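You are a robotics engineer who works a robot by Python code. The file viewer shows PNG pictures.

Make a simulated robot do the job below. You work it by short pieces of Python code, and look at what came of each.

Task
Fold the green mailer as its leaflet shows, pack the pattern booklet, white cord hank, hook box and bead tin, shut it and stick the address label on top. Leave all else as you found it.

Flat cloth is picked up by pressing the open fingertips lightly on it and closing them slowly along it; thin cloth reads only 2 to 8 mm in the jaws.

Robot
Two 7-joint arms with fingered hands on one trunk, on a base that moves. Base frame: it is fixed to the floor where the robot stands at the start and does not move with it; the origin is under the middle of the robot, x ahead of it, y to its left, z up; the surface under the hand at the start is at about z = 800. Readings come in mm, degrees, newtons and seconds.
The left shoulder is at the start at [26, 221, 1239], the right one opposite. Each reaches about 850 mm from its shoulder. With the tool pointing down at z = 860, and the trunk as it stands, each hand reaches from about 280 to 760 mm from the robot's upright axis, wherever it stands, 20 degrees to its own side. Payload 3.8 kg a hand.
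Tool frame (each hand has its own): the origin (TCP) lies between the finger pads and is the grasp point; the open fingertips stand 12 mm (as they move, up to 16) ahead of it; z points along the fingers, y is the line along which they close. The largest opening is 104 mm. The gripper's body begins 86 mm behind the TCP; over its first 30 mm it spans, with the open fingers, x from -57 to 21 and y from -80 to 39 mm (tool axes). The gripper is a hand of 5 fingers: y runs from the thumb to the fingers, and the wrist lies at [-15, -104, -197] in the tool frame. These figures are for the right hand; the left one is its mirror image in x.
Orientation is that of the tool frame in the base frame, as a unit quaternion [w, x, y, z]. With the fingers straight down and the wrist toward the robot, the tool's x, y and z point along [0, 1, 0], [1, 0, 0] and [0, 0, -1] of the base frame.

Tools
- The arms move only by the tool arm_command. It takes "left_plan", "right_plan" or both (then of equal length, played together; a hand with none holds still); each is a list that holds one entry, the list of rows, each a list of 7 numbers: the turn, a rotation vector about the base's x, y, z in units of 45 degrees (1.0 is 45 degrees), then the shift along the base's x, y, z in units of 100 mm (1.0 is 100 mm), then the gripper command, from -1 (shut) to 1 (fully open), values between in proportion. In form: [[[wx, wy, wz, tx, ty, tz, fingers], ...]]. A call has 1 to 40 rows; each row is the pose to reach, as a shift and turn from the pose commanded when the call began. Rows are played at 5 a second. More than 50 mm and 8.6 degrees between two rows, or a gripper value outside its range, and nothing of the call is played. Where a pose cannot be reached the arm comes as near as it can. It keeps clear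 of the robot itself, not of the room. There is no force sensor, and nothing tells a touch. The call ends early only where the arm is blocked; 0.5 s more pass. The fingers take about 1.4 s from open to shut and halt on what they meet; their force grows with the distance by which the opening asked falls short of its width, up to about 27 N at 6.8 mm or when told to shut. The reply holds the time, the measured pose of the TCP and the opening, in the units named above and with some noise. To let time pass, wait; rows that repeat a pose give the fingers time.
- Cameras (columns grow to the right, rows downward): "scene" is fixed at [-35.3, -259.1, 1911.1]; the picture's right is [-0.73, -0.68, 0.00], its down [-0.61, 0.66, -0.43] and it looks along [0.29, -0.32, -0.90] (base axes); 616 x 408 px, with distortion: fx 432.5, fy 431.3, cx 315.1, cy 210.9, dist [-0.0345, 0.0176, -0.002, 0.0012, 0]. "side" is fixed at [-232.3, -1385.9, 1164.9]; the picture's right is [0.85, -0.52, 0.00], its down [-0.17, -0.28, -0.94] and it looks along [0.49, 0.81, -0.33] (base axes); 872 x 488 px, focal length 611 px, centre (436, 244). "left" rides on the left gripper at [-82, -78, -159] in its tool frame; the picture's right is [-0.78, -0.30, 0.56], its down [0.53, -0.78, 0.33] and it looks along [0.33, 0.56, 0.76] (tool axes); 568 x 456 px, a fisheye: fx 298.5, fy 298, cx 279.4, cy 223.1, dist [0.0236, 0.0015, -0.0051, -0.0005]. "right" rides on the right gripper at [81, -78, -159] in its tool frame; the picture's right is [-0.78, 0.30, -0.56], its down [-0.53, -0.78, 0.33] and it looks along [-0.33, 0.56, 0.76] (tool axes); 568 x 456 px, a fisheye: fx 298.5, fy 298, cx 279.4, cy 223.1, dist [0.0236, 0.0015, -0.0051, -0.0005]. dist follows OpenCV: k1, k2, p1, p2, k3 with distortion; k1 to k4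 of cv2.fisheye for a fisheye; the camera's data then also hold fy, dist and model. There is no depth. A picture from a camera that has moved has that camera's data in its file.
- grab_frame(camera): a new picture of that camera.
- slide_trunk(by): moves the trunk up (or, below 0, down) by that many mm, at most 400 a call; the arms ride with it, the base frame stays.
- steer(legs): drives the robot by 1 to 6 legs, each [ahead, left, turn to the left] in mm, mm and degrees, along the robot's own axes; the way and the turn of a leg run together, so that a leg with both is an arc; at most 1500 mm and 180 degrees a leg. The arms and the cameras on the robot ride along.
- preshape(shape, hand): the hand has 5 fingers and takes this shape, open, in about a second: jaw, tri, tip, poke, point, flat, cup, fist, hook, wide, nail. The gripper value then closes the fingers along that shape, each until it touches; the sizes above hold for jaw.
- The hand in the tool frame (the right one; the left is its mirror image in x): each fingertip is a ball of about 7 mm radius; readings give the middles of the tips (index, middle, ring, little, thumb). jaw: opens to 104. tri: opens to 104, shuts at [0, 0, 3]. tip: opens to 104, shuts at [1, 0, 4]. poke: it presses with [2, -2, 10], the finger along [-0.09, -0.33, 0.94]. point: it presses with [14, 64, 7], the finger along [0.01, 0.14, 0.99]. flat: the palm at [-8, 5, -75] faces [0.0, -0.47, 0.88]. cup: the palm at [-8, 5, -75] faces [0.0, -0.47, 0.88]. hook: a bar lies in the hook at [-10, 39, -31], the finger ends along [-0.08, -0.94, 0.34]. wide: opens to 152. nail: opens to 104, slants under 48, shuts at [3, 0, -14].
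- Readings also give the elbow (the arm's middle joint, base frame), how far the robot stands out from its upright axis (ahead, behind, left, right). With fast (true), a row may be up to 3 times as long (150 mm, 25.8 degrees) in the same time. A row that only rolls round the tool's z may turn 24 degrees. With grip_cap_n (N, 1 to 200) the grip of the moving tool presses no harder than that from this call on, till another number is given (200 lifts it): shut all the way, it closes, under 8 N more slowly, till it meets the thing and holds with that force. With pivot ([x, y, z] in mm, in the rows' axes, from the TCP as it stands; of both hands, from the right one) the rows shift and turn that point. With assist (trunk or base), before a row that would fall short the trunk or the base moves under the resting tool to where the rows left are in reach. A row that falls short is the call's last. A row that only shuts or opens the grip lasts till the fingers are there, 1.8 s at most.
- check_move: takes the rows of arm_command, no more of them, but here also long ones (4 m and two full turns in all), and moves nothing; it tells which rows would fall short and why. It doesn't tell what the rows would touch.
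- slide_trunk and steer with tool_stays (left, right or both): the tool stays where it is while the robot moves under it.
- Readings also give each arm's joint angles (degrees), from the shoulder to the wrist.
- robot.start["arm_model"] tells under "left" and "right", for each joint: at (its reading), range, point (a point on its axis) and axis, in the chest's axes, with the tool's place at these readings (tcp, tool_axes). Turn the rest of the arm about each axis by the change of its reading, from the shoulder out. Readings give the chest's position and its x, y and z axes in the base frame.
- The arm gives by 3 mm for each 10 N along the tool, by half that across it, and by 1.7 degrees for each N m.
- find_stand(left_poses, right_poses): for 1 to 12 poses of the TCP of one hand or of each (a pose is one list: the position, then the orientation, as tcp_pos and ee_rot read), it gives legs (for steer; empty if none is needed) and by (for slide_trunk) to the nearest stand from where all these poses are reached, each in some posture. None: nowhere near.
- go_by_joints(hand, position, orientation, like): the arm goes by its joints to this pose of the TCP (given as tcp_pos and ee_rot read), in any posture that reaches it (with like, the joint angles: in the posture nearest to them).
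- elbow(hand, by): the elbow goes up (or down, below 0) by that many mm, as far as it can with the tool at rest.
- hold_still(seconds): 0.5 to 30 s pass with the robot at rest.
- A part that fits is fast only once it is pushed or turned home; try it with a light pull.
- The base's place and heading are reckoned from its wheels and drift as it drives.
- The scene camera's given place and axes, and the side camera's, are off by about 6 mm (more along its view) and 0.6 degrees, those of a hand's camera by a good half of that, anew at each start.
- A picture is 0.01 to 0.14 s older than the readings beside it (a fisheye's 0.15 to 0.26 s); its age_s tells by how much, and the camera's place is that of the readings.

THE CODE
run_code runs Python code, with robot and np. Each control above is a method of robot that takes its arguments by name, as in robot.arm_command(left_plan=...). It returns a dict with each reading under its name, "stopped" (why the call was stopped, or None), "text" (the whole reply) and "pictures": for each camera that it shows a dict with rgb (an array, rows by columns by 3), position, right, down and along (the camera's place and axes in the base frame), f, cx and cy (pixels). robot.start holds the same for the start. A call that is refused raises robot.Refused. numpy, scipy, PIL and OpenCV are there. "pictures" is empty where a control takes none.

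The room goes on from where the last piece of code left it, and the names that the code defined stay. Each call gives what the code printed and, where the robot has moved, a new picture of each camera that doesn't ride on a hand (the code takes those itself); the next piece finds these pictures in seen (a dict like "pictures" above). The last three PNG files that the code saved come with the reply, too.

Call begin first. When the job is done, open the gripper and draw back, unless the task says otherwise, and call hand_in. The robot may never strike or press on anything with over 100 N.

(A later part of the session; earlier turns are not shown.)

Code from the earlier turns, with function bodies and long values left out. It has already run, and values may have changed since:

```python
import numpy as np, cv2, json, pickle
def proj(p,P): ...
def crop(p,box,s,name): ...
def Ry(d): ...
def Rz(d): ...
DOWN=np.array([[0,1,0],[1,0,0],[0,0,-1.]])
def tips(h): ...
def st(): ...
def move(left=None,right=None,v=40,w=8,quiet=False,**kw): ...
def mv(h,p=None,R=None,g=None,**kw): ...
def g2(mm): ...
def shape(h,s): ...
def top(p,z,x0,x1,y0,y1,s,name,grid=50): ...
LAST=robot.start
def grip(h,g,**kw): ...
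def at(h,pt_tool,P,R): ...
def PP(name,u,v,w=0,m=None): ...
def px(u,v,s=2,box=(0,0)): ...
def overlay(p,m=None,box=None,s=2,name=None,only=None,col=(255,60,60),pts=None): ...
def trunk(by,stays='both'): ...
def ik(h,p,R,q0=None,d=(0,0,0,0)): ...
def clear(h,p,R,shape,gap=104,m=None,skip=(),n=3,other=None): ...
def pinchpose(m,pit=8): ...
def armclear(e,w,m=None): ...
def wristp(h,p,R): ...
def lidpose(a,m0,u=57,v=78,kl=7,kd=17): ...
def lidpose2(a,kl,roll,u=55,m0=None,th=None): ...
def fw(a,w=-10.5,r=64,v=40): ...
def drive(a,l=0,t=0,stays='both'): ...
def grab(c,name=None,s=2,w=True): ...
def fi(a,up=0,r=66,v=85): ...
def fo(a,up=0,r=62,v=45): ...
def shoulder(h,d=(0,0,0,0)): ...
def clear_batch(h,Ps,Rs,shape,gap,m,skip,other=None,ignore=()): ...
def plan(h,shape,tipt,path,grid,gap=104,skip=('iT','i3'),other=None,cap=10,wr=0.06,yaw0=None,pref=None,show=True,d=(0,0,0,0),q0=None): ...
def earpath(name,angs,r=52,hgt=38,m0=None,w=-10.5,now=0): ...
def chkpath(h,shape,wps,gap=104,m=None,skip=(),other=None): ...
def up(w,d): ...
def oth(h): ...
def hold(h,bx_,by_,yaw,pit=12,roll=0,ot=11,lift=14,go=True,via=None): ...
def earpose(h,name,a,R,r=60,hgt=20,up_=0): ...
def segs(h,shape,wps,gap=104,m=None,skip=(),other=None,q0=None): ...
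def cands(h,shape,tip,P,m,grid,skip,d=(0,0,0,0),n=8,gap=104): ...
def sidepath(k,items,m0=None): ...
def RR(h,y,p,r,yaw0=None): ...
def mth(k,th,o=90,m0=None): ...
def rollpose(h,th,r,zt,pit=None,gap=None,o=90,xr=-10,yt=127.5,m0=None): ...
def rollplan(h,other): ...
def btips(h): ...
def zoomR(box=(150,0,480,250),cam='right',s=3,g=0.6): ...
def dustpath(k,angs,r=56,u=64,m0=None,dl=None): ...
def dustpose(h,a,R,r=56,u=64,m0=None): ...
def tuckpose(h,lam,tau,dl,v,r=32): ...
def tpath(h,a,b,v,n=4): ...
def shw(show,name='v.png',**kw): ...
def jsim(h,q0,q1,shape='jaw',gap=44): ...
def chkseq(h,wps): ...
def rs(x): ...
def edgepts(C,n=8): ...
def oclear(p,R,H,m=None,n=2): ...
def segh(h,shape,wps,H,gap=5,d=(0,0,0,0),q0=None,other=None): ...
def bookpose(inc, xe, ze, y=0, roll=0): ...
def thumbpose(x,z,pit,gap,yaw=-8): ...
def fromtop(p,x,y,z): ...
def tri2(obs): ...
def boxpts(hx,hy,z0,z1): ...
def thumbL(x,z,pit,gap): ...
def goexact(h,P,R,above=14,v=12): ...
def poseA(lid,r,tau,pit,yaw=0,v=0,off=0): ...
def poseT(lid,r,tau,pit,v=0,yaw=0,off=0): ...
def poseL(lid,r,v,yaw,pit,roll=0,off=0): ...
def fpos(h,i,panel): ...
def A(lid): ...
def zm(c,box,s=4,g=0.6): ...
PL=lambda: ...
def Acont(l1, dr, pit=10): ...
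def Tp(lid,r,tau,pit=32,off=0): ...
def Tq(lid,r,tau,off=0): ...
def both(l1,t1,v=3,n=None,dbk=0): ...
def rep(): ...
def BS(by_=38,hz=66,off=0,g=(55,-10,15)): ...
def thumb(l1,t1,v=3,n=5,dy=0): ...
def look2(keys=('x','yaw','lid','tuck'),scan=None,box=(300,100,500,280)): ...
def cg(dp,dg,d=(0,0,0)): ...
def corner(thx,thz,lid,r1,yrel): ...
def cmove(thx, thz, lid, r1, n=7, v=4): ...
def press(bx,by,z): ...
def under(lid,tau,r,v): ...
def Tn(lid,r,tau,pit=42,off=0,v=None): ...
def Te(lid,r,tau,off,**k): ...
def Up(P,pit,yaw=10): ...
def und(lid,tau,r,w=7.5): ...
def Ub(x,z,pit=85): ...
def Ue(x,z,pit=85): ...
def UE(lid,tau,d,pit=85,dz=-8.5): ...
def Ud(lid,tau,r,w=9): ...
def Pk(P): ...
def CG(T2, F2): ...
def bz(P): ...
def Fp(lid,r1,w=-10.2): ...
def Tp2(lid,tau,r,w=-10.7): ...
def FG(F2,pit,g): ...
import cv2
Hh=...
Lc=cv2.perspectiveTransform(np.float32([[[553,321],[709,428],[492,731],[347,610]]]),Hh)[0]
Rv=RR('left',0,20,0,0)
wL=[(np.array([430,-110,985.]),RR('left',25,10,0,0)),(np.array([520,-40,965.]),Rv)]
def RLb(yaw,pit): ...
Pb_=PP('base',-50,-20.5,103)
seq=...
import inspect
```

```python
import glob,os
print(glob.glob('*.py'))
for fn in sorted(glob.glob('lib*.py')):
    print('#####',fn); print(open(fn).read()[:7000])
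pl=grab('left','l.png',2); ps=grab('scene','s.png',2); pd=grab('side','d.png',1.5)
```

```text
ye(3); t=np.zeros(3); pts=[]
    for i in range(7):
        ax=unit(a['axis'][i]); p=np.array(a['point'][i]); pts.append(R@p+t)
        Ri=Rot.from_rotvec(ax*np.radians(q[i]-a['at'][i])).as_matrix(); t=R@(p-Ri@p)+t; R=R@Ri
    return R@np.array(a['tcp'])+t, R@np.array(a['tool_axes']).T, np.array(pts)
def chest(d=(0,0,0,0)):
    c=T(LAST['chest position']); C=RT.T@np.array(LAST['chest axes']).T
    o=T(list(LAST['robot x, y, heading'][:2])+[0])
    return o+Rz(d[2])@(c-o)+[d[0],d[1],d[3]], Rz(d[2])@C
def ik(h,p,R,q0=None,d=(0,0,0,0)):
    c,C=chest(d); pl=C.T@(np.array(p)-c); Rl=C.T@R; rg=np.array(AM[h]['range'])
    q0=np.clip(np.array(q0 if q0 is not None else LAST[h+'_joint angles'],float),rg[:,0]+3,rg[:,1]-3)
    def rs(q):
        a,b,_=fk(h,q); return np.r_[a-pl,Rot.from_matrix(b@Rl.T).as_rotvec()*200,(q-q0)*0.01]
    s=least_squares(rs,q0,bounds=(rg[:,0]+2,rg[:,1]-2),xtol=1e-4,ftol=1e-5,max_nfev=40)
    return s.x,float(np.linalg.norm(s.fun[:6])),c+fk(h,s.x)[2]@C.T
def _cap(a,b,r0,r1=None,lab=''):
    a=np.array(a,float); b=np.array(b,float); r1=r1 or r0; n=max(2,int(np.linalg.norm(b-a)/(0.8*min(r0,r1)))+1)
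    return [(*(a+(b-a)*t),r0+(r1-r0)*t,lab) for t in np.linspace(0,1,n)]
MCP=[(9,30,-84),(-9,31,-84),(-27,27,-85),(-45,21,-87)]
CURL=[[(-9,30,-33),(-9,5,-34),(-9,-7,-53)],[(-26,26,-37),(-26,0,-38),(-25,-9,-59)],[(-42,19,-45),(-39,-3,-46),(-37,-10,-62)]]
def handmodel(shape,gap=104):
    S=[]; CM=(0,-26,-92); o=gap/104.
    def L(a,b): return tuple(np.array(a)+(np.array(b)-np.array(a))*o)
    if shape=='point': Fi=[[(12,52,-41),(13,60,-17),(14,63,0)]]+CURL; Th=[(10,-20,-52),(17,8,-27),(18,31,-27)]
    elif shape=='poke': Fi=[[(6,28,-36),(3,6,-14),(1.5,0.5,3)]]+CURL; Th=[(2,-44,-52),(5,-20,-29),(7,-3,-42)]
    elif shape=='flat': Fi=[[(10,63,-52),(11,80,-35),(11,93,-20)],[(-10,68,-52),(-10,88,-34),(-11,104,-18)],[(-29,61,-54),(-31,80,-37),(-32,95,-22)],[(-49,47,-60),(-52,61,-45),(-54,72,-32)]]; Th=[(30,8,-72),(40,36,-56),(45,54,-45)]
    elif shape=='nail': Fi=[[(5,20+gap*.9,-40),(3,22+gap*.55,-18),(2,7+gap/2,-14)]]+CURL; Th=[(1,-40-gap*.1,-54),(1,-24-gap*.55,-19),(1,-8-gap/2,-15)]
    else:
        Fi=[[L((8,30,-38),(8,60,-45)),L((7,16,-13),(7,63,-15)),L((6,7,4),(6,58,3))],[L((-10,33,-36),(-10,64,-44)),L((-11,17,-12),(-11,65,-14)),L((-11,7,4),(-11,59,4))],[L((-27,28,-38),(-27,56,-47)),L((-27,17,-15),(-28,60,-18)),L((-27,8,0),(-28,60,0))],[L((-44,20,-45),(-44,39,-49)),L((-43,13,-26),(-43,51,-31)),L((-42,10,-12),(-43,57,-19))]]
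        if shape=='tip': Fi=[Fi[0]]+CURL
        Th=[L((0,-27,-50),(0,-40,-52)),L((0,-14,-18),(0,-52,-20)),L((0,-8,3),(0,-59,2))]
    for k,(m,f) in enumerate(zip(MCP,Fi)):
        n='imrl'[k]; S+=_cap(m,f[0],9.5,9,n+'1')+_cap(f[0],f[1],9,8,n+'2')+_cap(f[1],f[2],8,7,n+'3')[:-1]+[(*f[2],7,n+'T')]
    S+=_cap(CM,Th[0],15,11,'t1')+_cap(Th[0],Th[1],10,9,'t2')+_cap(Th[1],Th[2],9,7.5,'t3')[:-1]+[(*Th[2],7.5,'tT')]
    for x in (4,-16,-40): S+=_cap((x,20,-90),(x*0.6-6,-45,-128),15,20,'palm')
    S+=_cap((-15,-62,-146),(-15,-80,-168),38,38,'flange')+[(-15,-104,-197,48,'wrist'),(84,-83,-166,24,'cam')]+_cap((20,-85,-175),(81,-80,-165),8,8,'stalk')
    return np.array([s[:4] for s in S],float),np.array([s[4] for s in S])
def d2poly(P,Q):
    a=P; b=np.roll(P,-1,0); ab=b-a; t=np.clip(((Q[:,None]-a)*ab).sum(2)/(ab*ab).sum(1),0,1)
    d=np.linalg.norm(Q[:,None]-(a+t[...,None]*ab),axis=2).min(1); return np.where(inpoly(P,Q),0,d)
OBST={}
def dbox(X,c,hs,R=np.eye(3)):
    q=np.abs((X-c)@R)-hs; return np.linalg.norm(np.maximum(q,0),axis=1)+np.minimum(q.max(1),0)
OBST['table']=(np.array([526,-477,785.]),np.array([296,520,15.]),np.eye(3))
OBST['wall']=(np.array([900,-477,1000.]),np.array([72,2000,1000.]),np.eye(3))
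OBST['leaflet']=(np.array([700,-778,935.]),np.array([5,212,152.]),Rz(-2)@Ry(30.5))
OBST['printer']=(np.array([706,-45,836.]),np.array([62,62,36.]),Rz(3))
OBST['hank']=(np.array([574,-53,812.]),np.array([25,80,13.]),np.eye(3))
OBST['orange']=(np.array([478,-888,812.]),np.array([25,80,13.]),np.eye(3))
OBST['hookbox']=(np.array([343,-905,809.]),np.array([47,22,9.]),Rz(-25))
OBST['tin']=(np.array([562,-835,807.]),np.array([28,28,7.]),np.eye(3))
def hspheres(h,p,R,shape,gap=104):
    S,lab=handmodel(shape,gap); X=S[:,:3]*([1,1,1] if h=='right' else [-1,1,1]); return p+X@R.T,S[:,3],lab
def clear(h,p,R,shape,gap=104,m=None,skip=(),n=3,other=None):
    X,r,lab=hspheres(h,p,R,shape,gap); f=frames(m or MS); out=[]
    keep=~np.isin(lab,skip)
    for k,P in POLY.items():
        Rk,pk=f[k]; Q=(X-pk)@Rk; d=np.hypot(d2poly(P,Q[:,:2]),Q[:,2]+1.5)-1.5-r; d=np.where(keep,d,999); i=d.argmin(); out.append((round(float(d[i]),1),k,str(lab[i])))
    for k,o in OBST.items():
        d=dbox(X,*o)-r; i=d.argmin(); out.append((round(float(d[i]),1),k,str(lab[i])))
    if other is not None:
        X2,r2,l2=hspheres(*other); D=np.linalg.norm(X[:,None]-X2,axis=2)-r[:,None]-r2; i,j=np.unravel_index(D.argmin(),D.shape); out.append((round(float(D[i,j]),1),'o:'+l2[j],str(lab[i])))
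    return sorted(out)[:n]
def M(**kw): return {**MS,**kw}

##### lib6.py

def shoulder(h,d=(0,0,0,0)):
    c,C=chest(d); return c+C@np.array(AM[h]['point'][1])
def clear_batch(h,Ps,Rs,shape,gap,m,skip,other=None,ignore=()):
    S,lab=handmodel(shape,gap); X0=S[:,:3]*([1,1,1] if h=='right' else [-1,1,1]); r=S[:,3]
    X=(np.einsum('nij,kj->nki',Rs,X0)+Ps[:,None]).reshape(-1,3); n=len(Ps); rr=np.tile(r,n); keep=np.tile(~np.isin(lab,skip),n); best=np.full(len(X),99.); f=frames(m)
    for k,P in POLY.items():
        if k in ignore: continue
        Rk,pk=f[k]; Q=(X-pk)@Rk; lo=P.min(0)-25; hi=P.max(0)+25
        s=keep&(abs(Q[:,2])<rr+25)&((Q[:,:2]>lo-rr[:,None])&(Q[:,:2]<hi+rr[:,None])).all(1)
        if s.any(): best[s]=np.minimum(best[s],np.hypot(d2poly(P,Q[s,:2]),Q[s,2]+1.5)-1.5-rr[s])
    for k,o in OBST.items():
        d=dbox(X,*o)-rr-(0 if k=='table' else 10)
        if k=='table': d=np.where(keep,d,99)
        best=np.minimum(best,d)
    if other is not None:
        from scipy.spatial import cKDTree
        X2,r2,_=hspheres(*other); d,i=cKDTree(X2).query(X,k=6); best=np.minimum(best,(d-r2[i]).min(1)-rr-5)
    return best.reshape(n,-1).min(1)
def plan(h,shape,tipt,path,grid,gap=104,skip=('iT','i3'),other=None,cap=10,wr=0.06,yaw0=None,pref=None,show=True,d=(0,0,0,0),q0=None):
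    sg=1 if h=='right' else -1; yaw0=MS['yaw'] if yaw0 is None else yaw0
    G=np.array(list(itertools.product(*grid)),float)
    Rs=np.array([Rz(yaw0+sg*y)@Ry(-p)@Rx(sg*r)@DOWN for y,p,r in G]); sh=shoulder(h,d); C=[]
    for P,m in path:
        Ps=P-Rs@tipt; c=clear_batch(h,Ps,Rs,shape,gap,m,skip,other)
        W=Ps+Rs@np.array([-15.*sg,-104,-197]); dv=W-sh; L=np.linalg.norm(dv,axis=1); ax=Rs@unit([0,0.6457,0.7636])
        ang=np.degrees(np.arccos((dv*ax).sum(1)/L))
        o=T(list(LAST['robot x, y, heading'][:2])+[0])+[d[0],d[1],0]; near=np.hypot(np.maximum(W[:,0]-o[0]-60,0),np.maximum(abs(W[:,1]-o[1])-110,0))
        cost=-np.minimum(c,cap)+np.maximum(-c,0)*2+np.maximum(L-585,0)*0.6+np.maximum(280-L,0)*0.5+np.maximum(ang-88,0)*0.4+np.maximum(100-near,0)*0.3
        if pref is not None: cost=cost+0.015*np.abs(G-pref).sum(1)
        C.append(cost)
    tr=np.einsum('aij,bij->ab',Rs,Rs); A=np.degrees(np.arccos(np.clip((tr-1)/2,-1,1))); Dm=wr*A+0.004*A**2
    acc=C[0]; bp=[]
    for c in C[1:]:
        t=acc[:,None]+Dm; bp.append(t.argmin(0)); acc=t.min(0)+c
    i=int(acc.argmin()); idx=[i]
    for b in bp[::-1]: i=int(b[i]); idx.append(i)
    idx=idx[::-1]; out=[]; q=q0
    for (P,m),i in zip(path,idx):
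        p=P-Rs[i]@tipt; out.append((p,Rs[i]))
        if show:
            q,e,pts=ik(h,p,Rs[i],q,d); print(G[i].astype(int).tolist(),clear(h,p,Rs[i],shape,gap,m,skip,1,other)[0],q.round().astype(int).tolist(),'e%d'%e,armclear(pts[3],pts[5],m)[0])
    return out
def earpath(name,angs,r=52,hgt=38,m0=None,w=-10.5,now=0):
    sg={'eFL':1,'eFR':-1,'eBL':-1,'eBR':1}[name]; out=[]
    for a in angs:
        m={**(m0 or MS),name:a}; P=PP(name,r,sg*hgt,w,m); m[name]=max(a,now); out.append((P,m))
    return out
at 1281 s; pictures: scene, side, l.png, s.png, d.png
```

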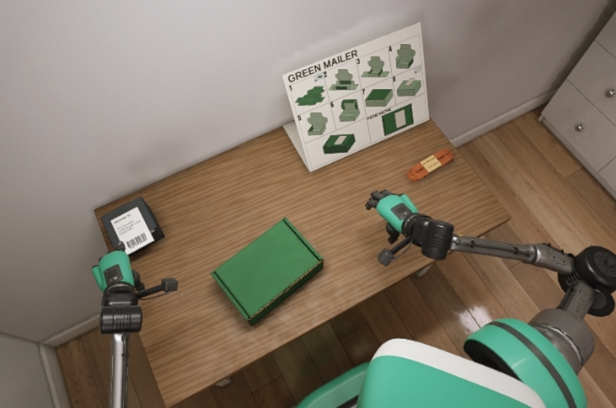

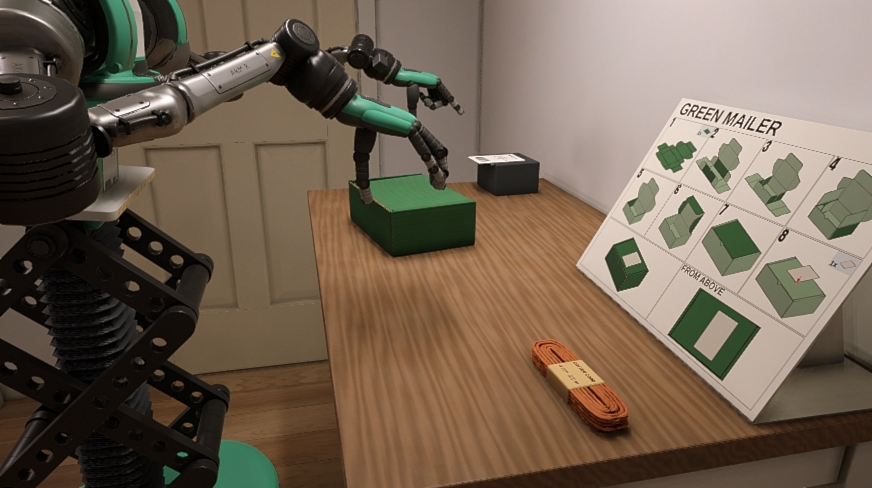

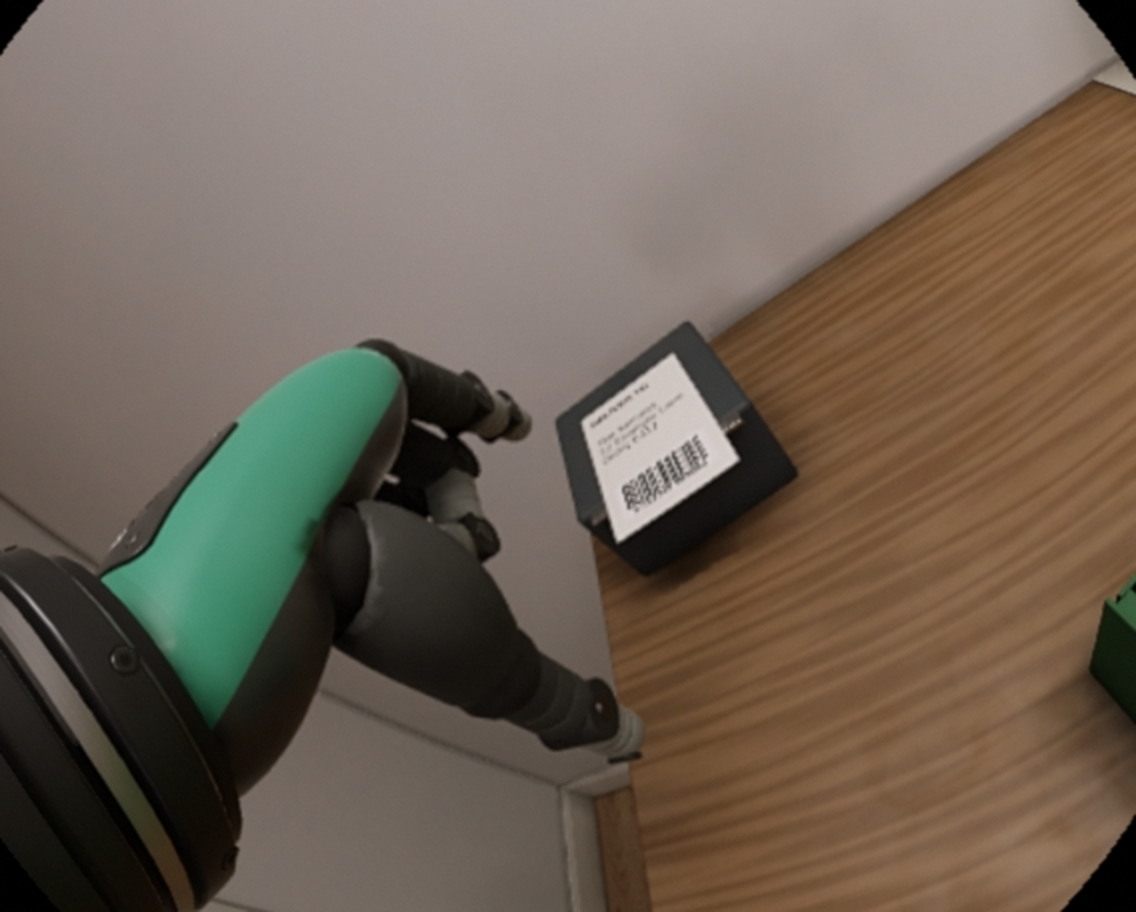

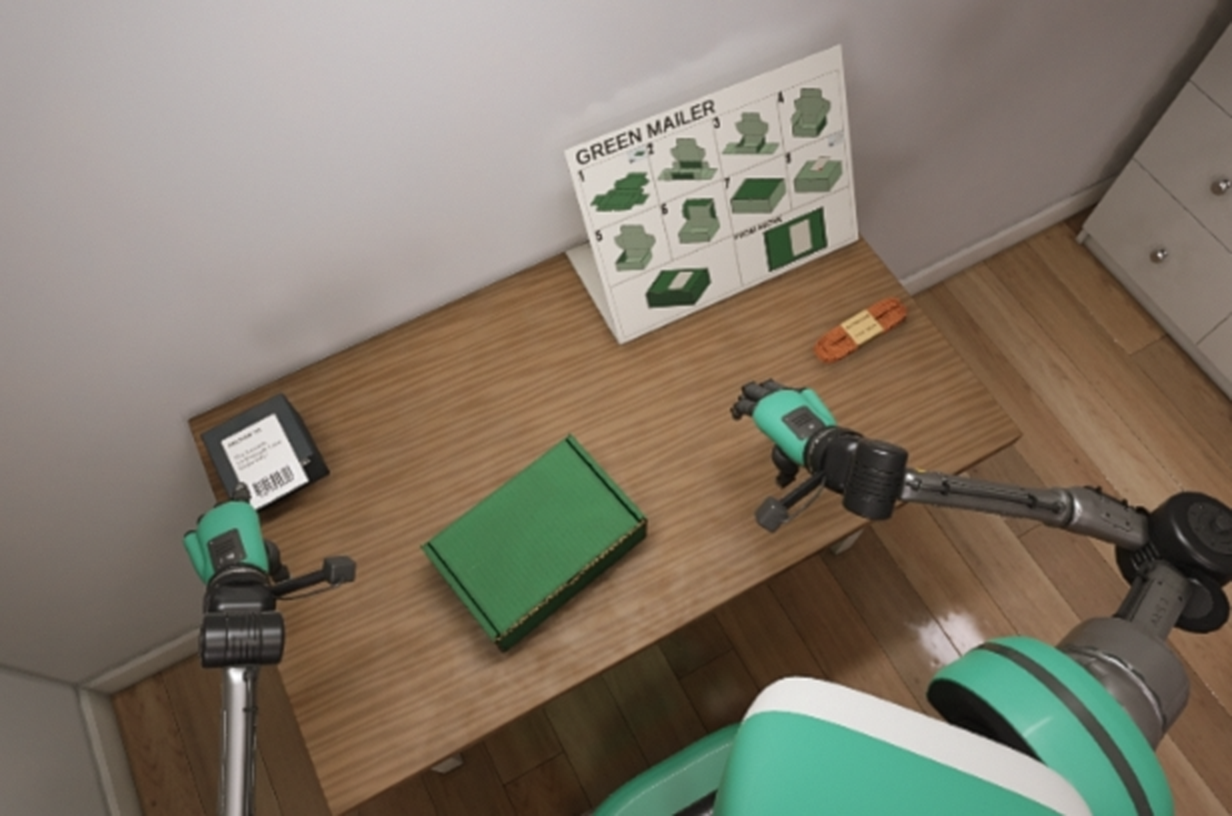

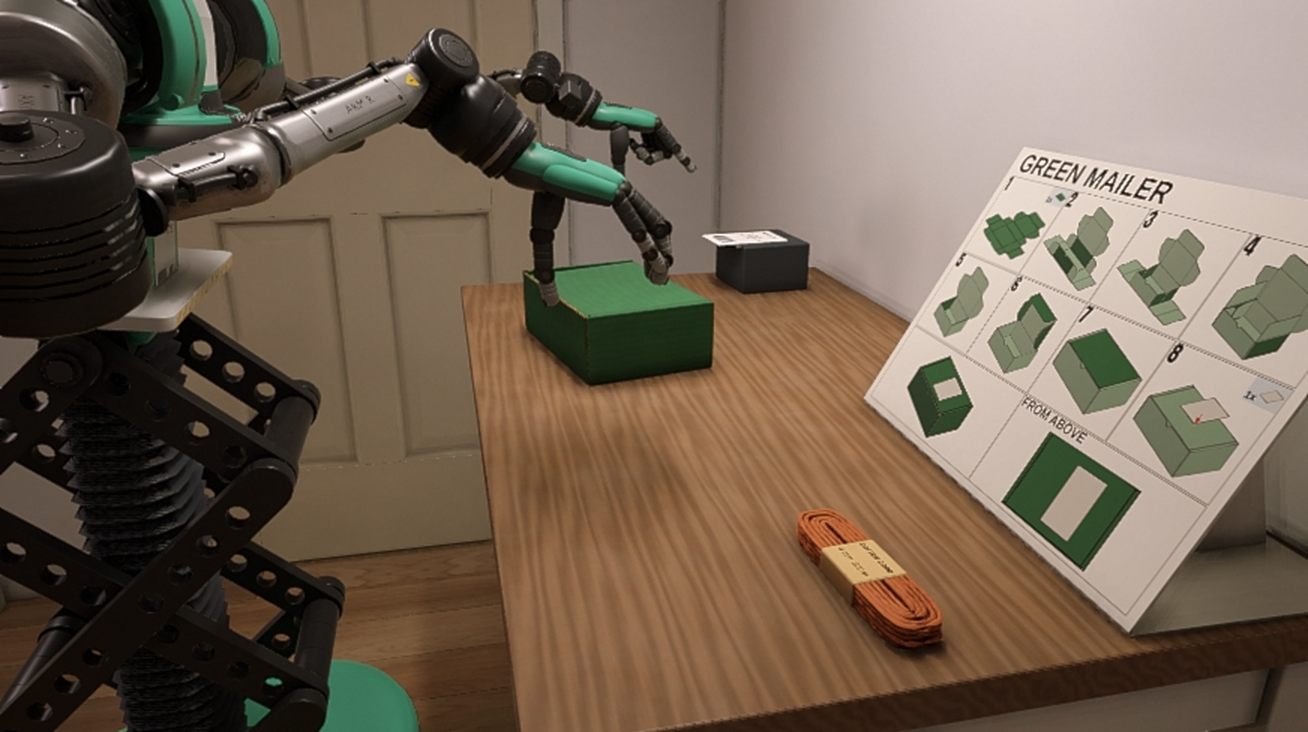

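```python
shape('left','tri')
grip('left',g2(34),grip_cap_n=15)
print(chkseq('left',[(np.array([530,-50,935.]),RLb(3,42))]))
mv('left',[530,-50,935],RLb(3,42),v=25,w=5)
print(tips('left').round(1), LAST['left_fingertips'])
pl2=grab('left','l.png',2); pd=grab('side'); crop(pd,(380,60,600,220),5,'d.png')
```

```text
every row is in reach
left fingertips at the last pose, as now bent (base frame): [[509.0, -223.0, 949.0], [514.0, -206.0, 949.0], [457.0, -174.0, 972.0], [455.0, -161.0, 977.0], [476.0, -205.0, 917.0]]
left p [531.8 -46.1 935.5] err [1.8 3.9 0.5] ang 0.3 gap 32.1 tri q [23, 53, -22, 104, -3, -32, 59] elb [ 14.  72. 996.]
right p [ 340.6 -600.5  959.4] err [ 0.6 -0.5 -0.6] ang 0.1 gap 81.8 jaw q [32, 71, -29, 139, 38, -75, 58] elb [ 1.000e+00 -8.640e+02  1.073e+03]
[[553.  -52.6 948.7]
 [552.2 -36.  948.5]
 [488.6 -23.  971.8]
 [482.8 -11.7 976. ]
 [515.3 -47.4 916.4]] [[-7.6, 24.3, 4.1], [9.0, 24.3, 4.2], [25.2, -7.0, -55.1], [36.8, -8.1, -61.7], [-0.4, -25.1, 3.2]]
at 1286 s; pictures: scene, side, l.png, d.png
```

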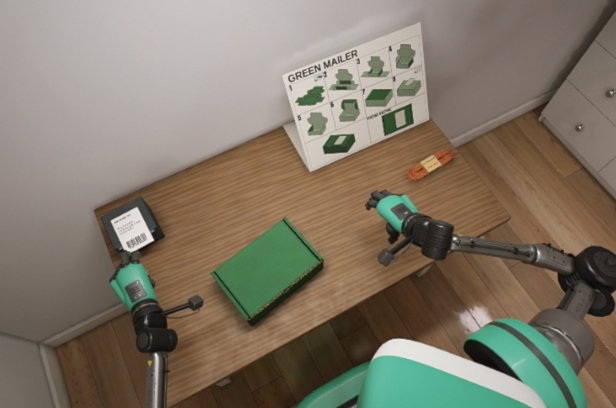

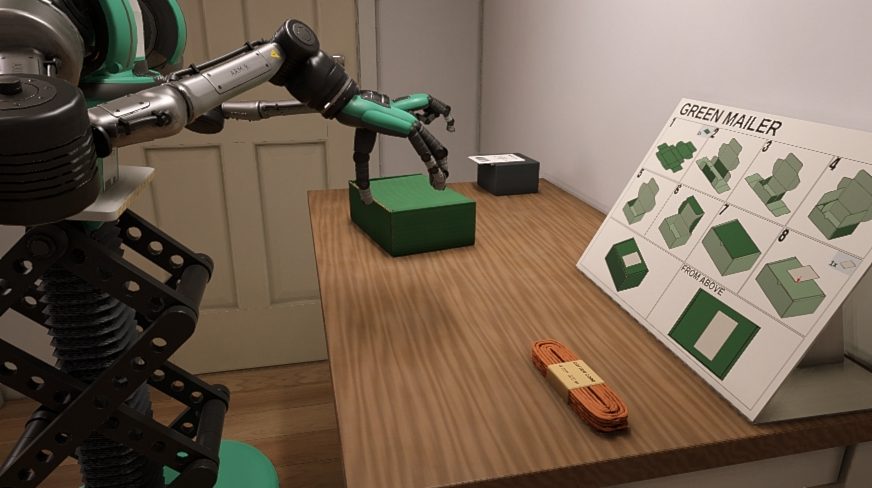

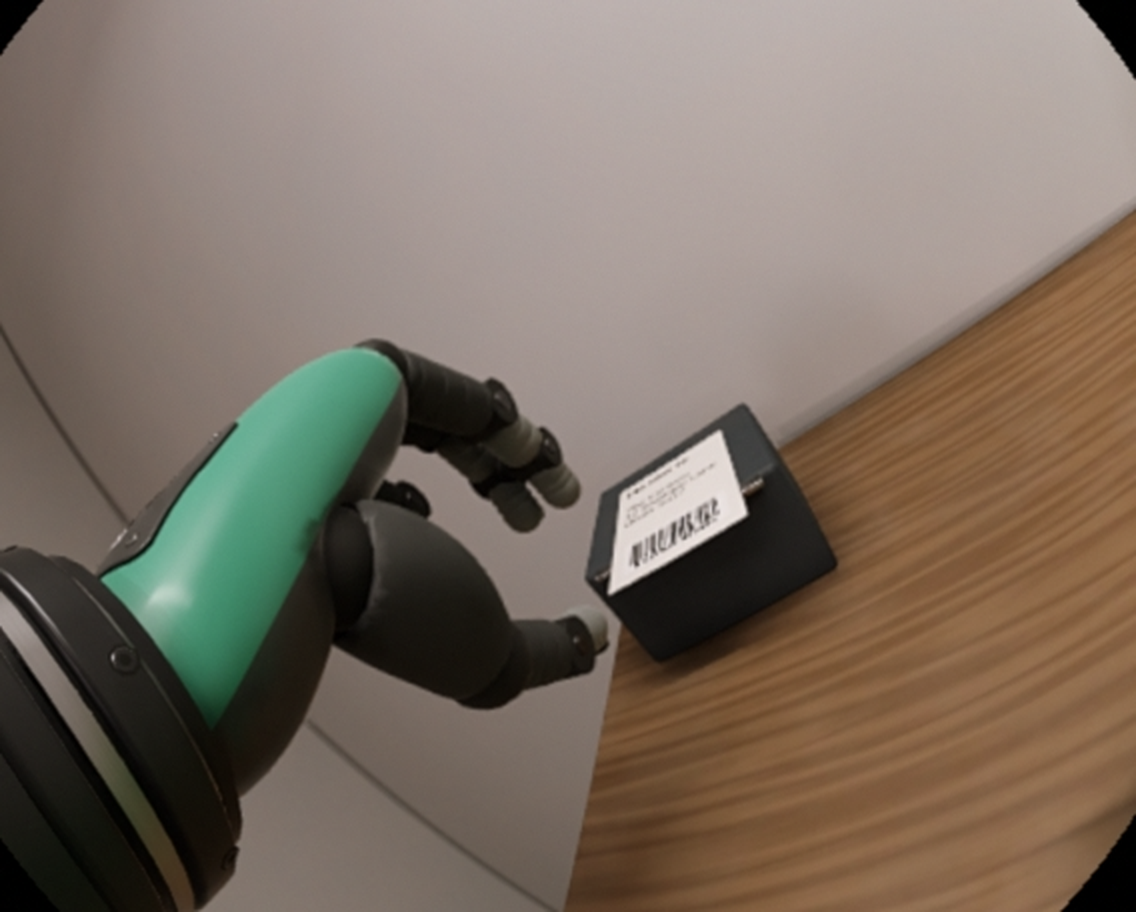

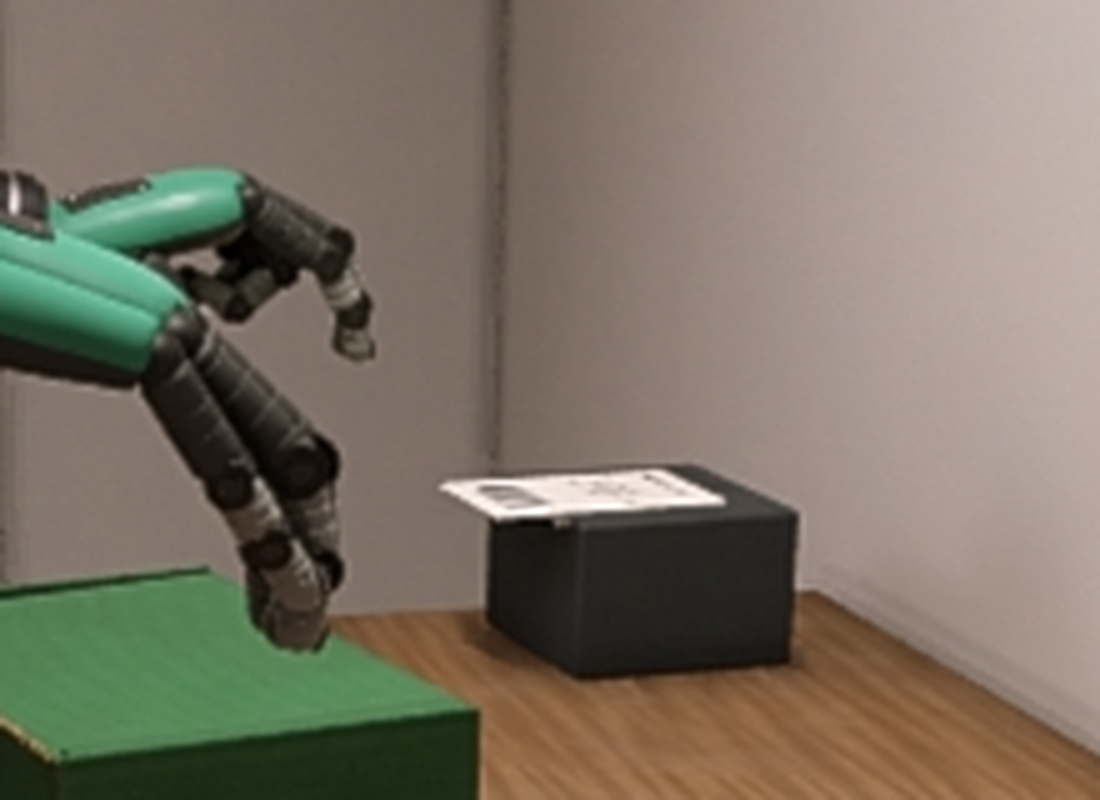

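```python
def quad(p,seed,thr=None,s=6,rad=70):
    # bright label quad: subpixel corners by line fit
    import cv2
    g=p['rgb'].astype(np.float32).min(2); u,v=seed
    x0,y0=max(0,int(u-rad)),max(0,int(v-rad)); sub=g[y0:int(v+rad),x0:int(u+rad)]
    big=cv2.resize(sub,None,fx=s,fy=s,interpolation=cv2.INTER_CUBIC)
    thr=thr or 140
    n,lab=cv2.connectedComponents((big>thr).astype(np.uint8)); k=lab[int((v-y0+.5)*s),int((u-x0+.5)*s)]
    c=max(cv2.findContours((lab==k).astype(np.uint8),cv2.RETR_EXTERNAL,cv2.CHAIN_APPROX_NONE)[0],key=len)[:,0]
    return (c+.5)/s-.5+[x0,y0]
A=[(pl,{'NL':px(617,542),'NR':px(739,459),'FR':px(673,354),'FL':px(581,421)}),(pl2,{'NL':px(608,596),'NR':px(748,515),'FR':px(721,430),'FL':px(620,494)}),
   (pd,{'NL':px(438,484,5,(380,60)),'NR':px(497,520,5,(380,60)),'FR':px(727,502,5,(380,60)),'FL':px(662,470,5,(380,60))})]
for k in ('NL','NR','FR','FL'):
    print(k,tri2([(p,d[k]) for p,d in A[:2]]),tri2([(p,d[k]) for p,d in A]))
crop(pl2,(280,190,430,340),6,'l.png')
```

```text
NL (array([605. , -15.2, 875.4]), array([ 0.1, -0.1, -0.1,  0.1])) (array([606.9, -14.3, 874.2]), array([-0.2, -0.5,  0.1,  0.2, -0.6,  0.3]))
NR (array([610.9, -91.9, 874.8]), array([ 0.4, -0.5, -0.4,  0.4])) (array([612.9, -91.6, 873.4]), array([ 0.1, -0.8, -0.1,  0.6, -0.4, -0. ]))
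FR (array([722.9, -84.8, 875.8]), array([ 0.5, -0.6, -0.5,  0.5])) (array([726.5, -84.3, 874.2]), array([ 0.2, -1. , -0.3,  0.7, -0.4,  0.3]))
FL (array([718.5,  -8.3, 876.2]), array([ 0.1, -0.1, -0.1,  0.1])) (array([722.7,  -6.8, 874.3]), array([-0.3, -0.5,  0.1,  0.2, -0.4,  0.4]))
at 1286 s; pictures: l.png
```

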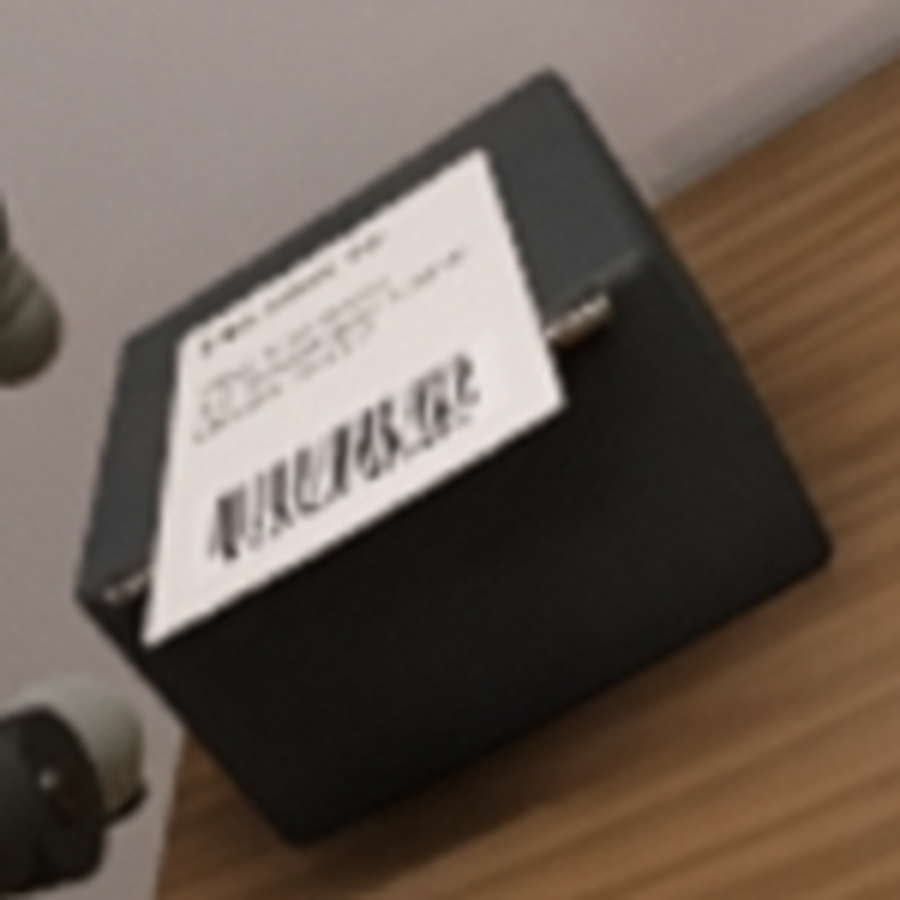

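```python
print(tri2([(pl,px(743,423)),(pl2,px(608,302,6,(280,190)))]))
print(tri2([(pl,px(797,473)),(pl2,px(832,552,6,(280,190)))]))
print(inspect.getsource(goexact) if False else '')
wps=[(np.array([560,-58,897.]),RLb(3.7,56)),(np.array([578,-59,877.]),RLb(3.7,65))]
print(chkseq('left',wps))
for p,R in wps:
    q,e,pts=ik('left',p,R); print(q.round(),e,pts[3].round(),pts[5].round(),clear('left',p,R,'jaw',32))
```

```text
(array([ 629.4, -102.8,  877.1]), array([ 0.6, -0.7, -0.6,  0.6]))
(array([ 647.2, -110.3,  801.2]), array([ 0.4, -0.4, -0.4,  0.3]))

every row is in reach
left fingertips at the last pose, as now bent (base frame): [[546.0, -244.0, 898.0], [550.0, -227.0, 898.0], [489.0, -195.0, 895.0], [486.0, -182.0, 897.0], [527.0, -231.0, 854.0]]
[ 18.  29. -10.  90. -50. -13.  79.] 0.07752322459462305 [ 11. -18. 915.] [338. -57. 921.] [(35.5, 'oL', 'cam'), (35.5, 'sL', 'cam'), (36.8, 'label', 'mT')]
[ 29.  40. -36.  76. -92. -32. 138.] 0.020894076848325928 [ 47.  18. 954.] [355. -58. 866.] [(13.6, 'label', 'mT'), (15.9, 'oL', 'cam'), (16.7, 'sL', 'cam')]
at 1286 s; pictures: scene, side
```

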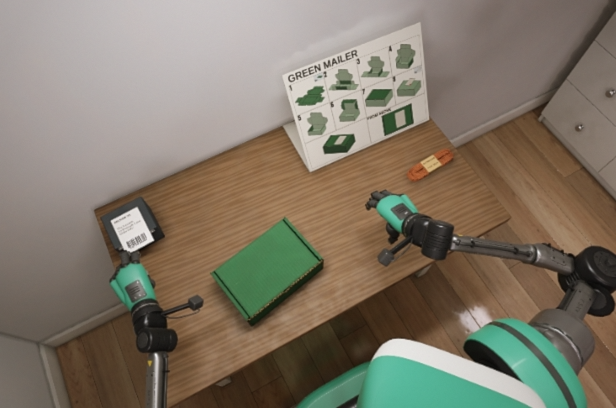

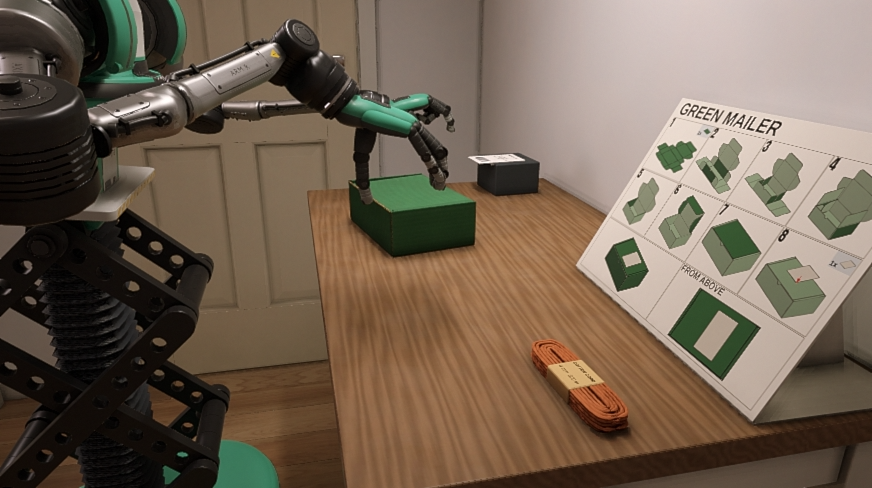

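```python
move(left=[(wps[0][0],wps[0][1])],v=15,w=3)
pl3=grab('left','l0.png',1)
move(left=[(wps[1][0],wps[1][1])],v=10,w=2)
print(tips('left').round(1))
pl4=grab('left','l.png',2); pd=grab('side'); crop(pd,(280,100,560,260),4,'d.png')
```

```text
left p [563.2 -54.2 898.4] err [3.2 3.8 1.4] ang 0.4 gap 32.1 tri q [17, 25, -6, 90, -39, -10, 64] elb [ 12. -34. 907.]
right p [ 340.8 -600.6  959.4] err [ 0.8 -0.6 -0.6] ang 0.1 gap 81.8 jaw q [32, 71, -29, 139, 38, -75, 58] elb [ 1.000e+00 -8.640e+02  1.073e+03]
left p [578.2 -56.1 876.8] err [ 0.2  2.9 -0.2] ang 0.3 gap 32.1 tri q [23, -1, 18, 76, -55, 18, 51] elb [  41. -148.  891.]
right p [ 340.1 -600.1  958. ] err [ 0.1 -0.1 -2. ] ang 0.1 gap 81.8 jaw q [32, 71, -29, 139, 38, -75, 58] elb [  -2. -868. 1075.]
[[592.6 -62.7 897.1]
 [591.7 -46.1 897. ]
 [523.9 -34.1 893.6]
 [516.7 -22.9 895.4]
 [570.6 -57.  852.7]]
at 1290 s; pictures: scene, side, l0.png, l.png, d.png
```

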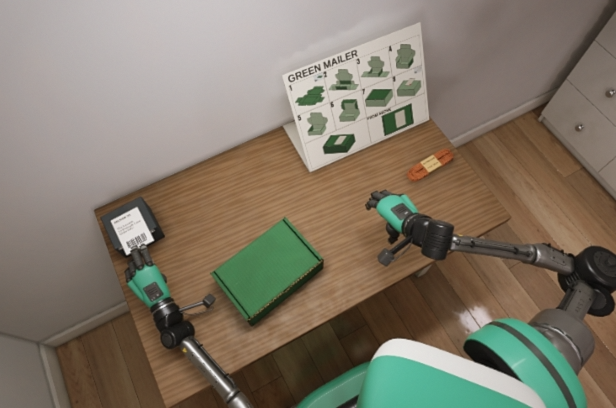

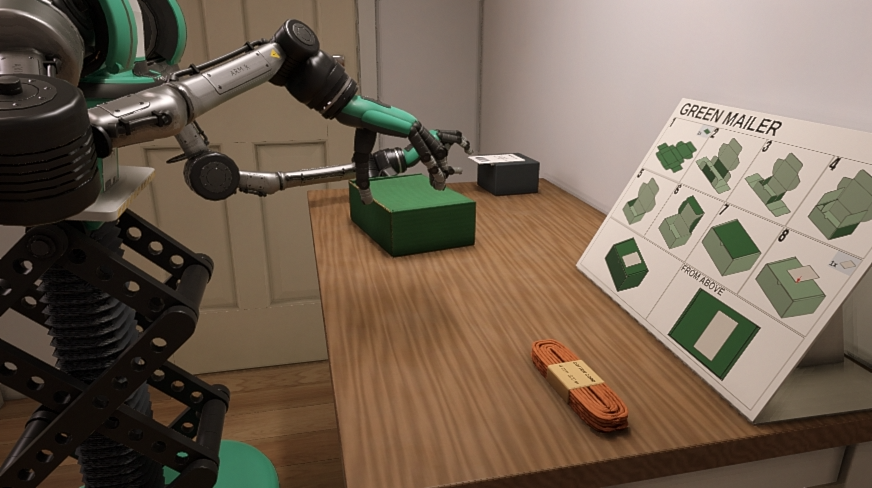

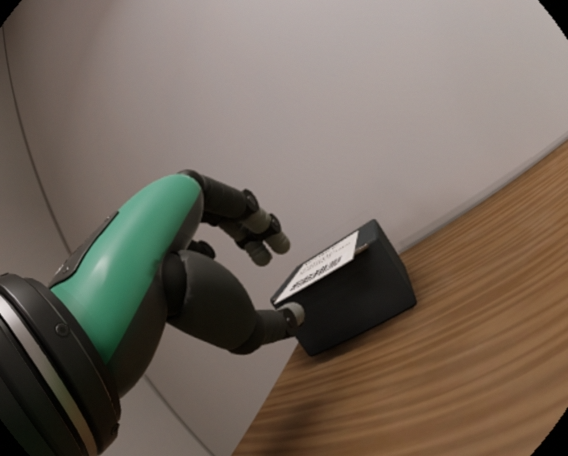

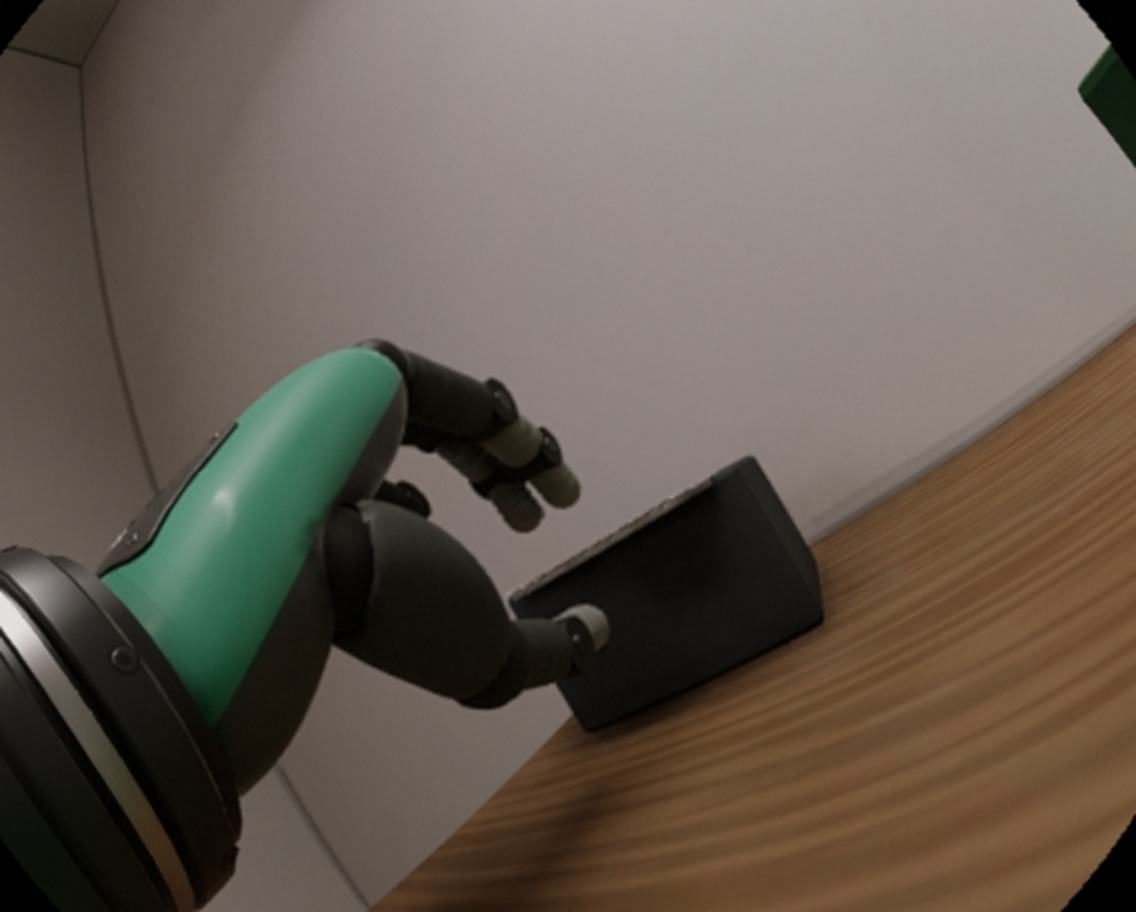

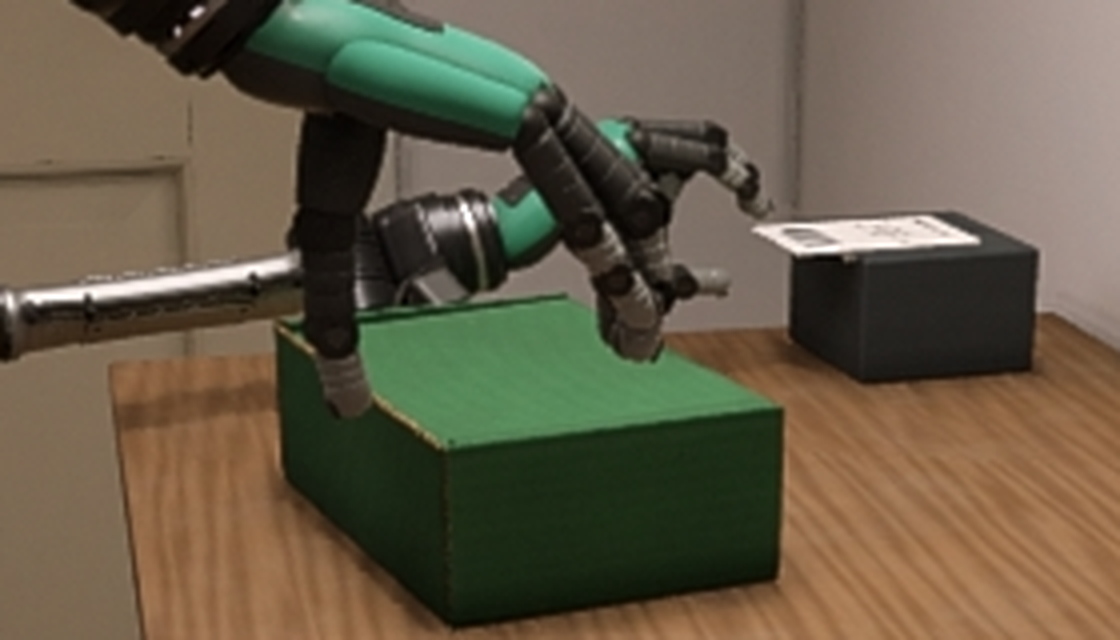

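```python
print(pl4['position'].round(1))
crop(pl4,(240,200,420,340),6,'l.png')
LAB=np.array([[605.5,-15.2,875.2],[611.2,-91.9,874.8],[724,-84.8,875.4],[719.5,-8.3,875.6]])
for p,n,b in ((pl4,'l.png',(240,200,420,340)),(pl3,'l0.png',(240,200,420,340))):
    overlay(p,box=b,s=6,name=n,only=[],pts=list(LAB))
seq2=[(np.array([619,-56,877.]),RLb(3.7,65))]+seq[4:]
print(chkseq('left',seq2))
q=None
for p,R in seq2:
    q,e,pts=ik('left',p,R,q); print(p.round(),q.round(),round(e,1),pts[3].round(),pts[5].round(),clear('left',p,R,'jaw',2,n=2))
```

```text
[ 411.5 -153.2  872.3]
every row is in reach
left fingertips at the last pose, as now bent (base frame): [[244.0, -447.0, 930.0], [246.0, -430.0, 930.0], [184.0, -407.0, 913.0], [178.0, -394.0, 913.0], [233.0, -438.0, 882.0]]
[619. -56. 877.] [ 32.  -2.  22.  64. -54.  21.  45.] 0.0 [  84. -152.  911.] [396. -55. 866.] [(-5.4, 'label', 'iT'), (3.5, 'printer', 'iT')]
[608. -56. 912.] [ 33.  -5.  28.  63. -49.  33.  36.] 0.0 [  87. -166.  913.] [391. -52. 858.] [(10.7, 'table', 'wrist'), (13.7, 'label', 't3')]
[520. -65. 935.] [ 14.  -7.  22.  91. -51.  26.  46.] 0.0 [  -4. -179.  878.] [304. -61. 878.] [(24.3, 'sL', 'cam'), (24.4, 'oL', 'cam')]
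[ 420. -110.  945.] [ -6. -17.  17. 114. -52.  24.  45.] 0.0 [-104. -232.  883.] [ 204. -114.  888.] [(33.9, 'oL', 'cam'), (36.2, 'F', 'cam')]
[ 345. -230.  945.] [-28. -21.  -8. 123. -15.  26.  -8.] 0.0 [-198. -261.  924.] [ 129. -245.  888.] [(40.4, 'F', 't1'), (41.7, 'sL', 't1')]
[ 357. -347.  936.] [-20. -21. -25. 107.  16.  37. -51.] 0.0 [-167. -269.  913.] [ 143. -375.  879.] [(34.3, 'F', 't2'), (35.9, 'tuck', 't2')]
[ 357. -347.  906.] [-19. -19. -24. 102.  17.  41. -48.] 0.0 [-160. -261.  907.] [ 143. -375.  849.] [(4.6, 'F', 't2'), (6.8, 'tuck', 't2')]
at 1290 s; pictures: scene, side, l.png, l0.png
```

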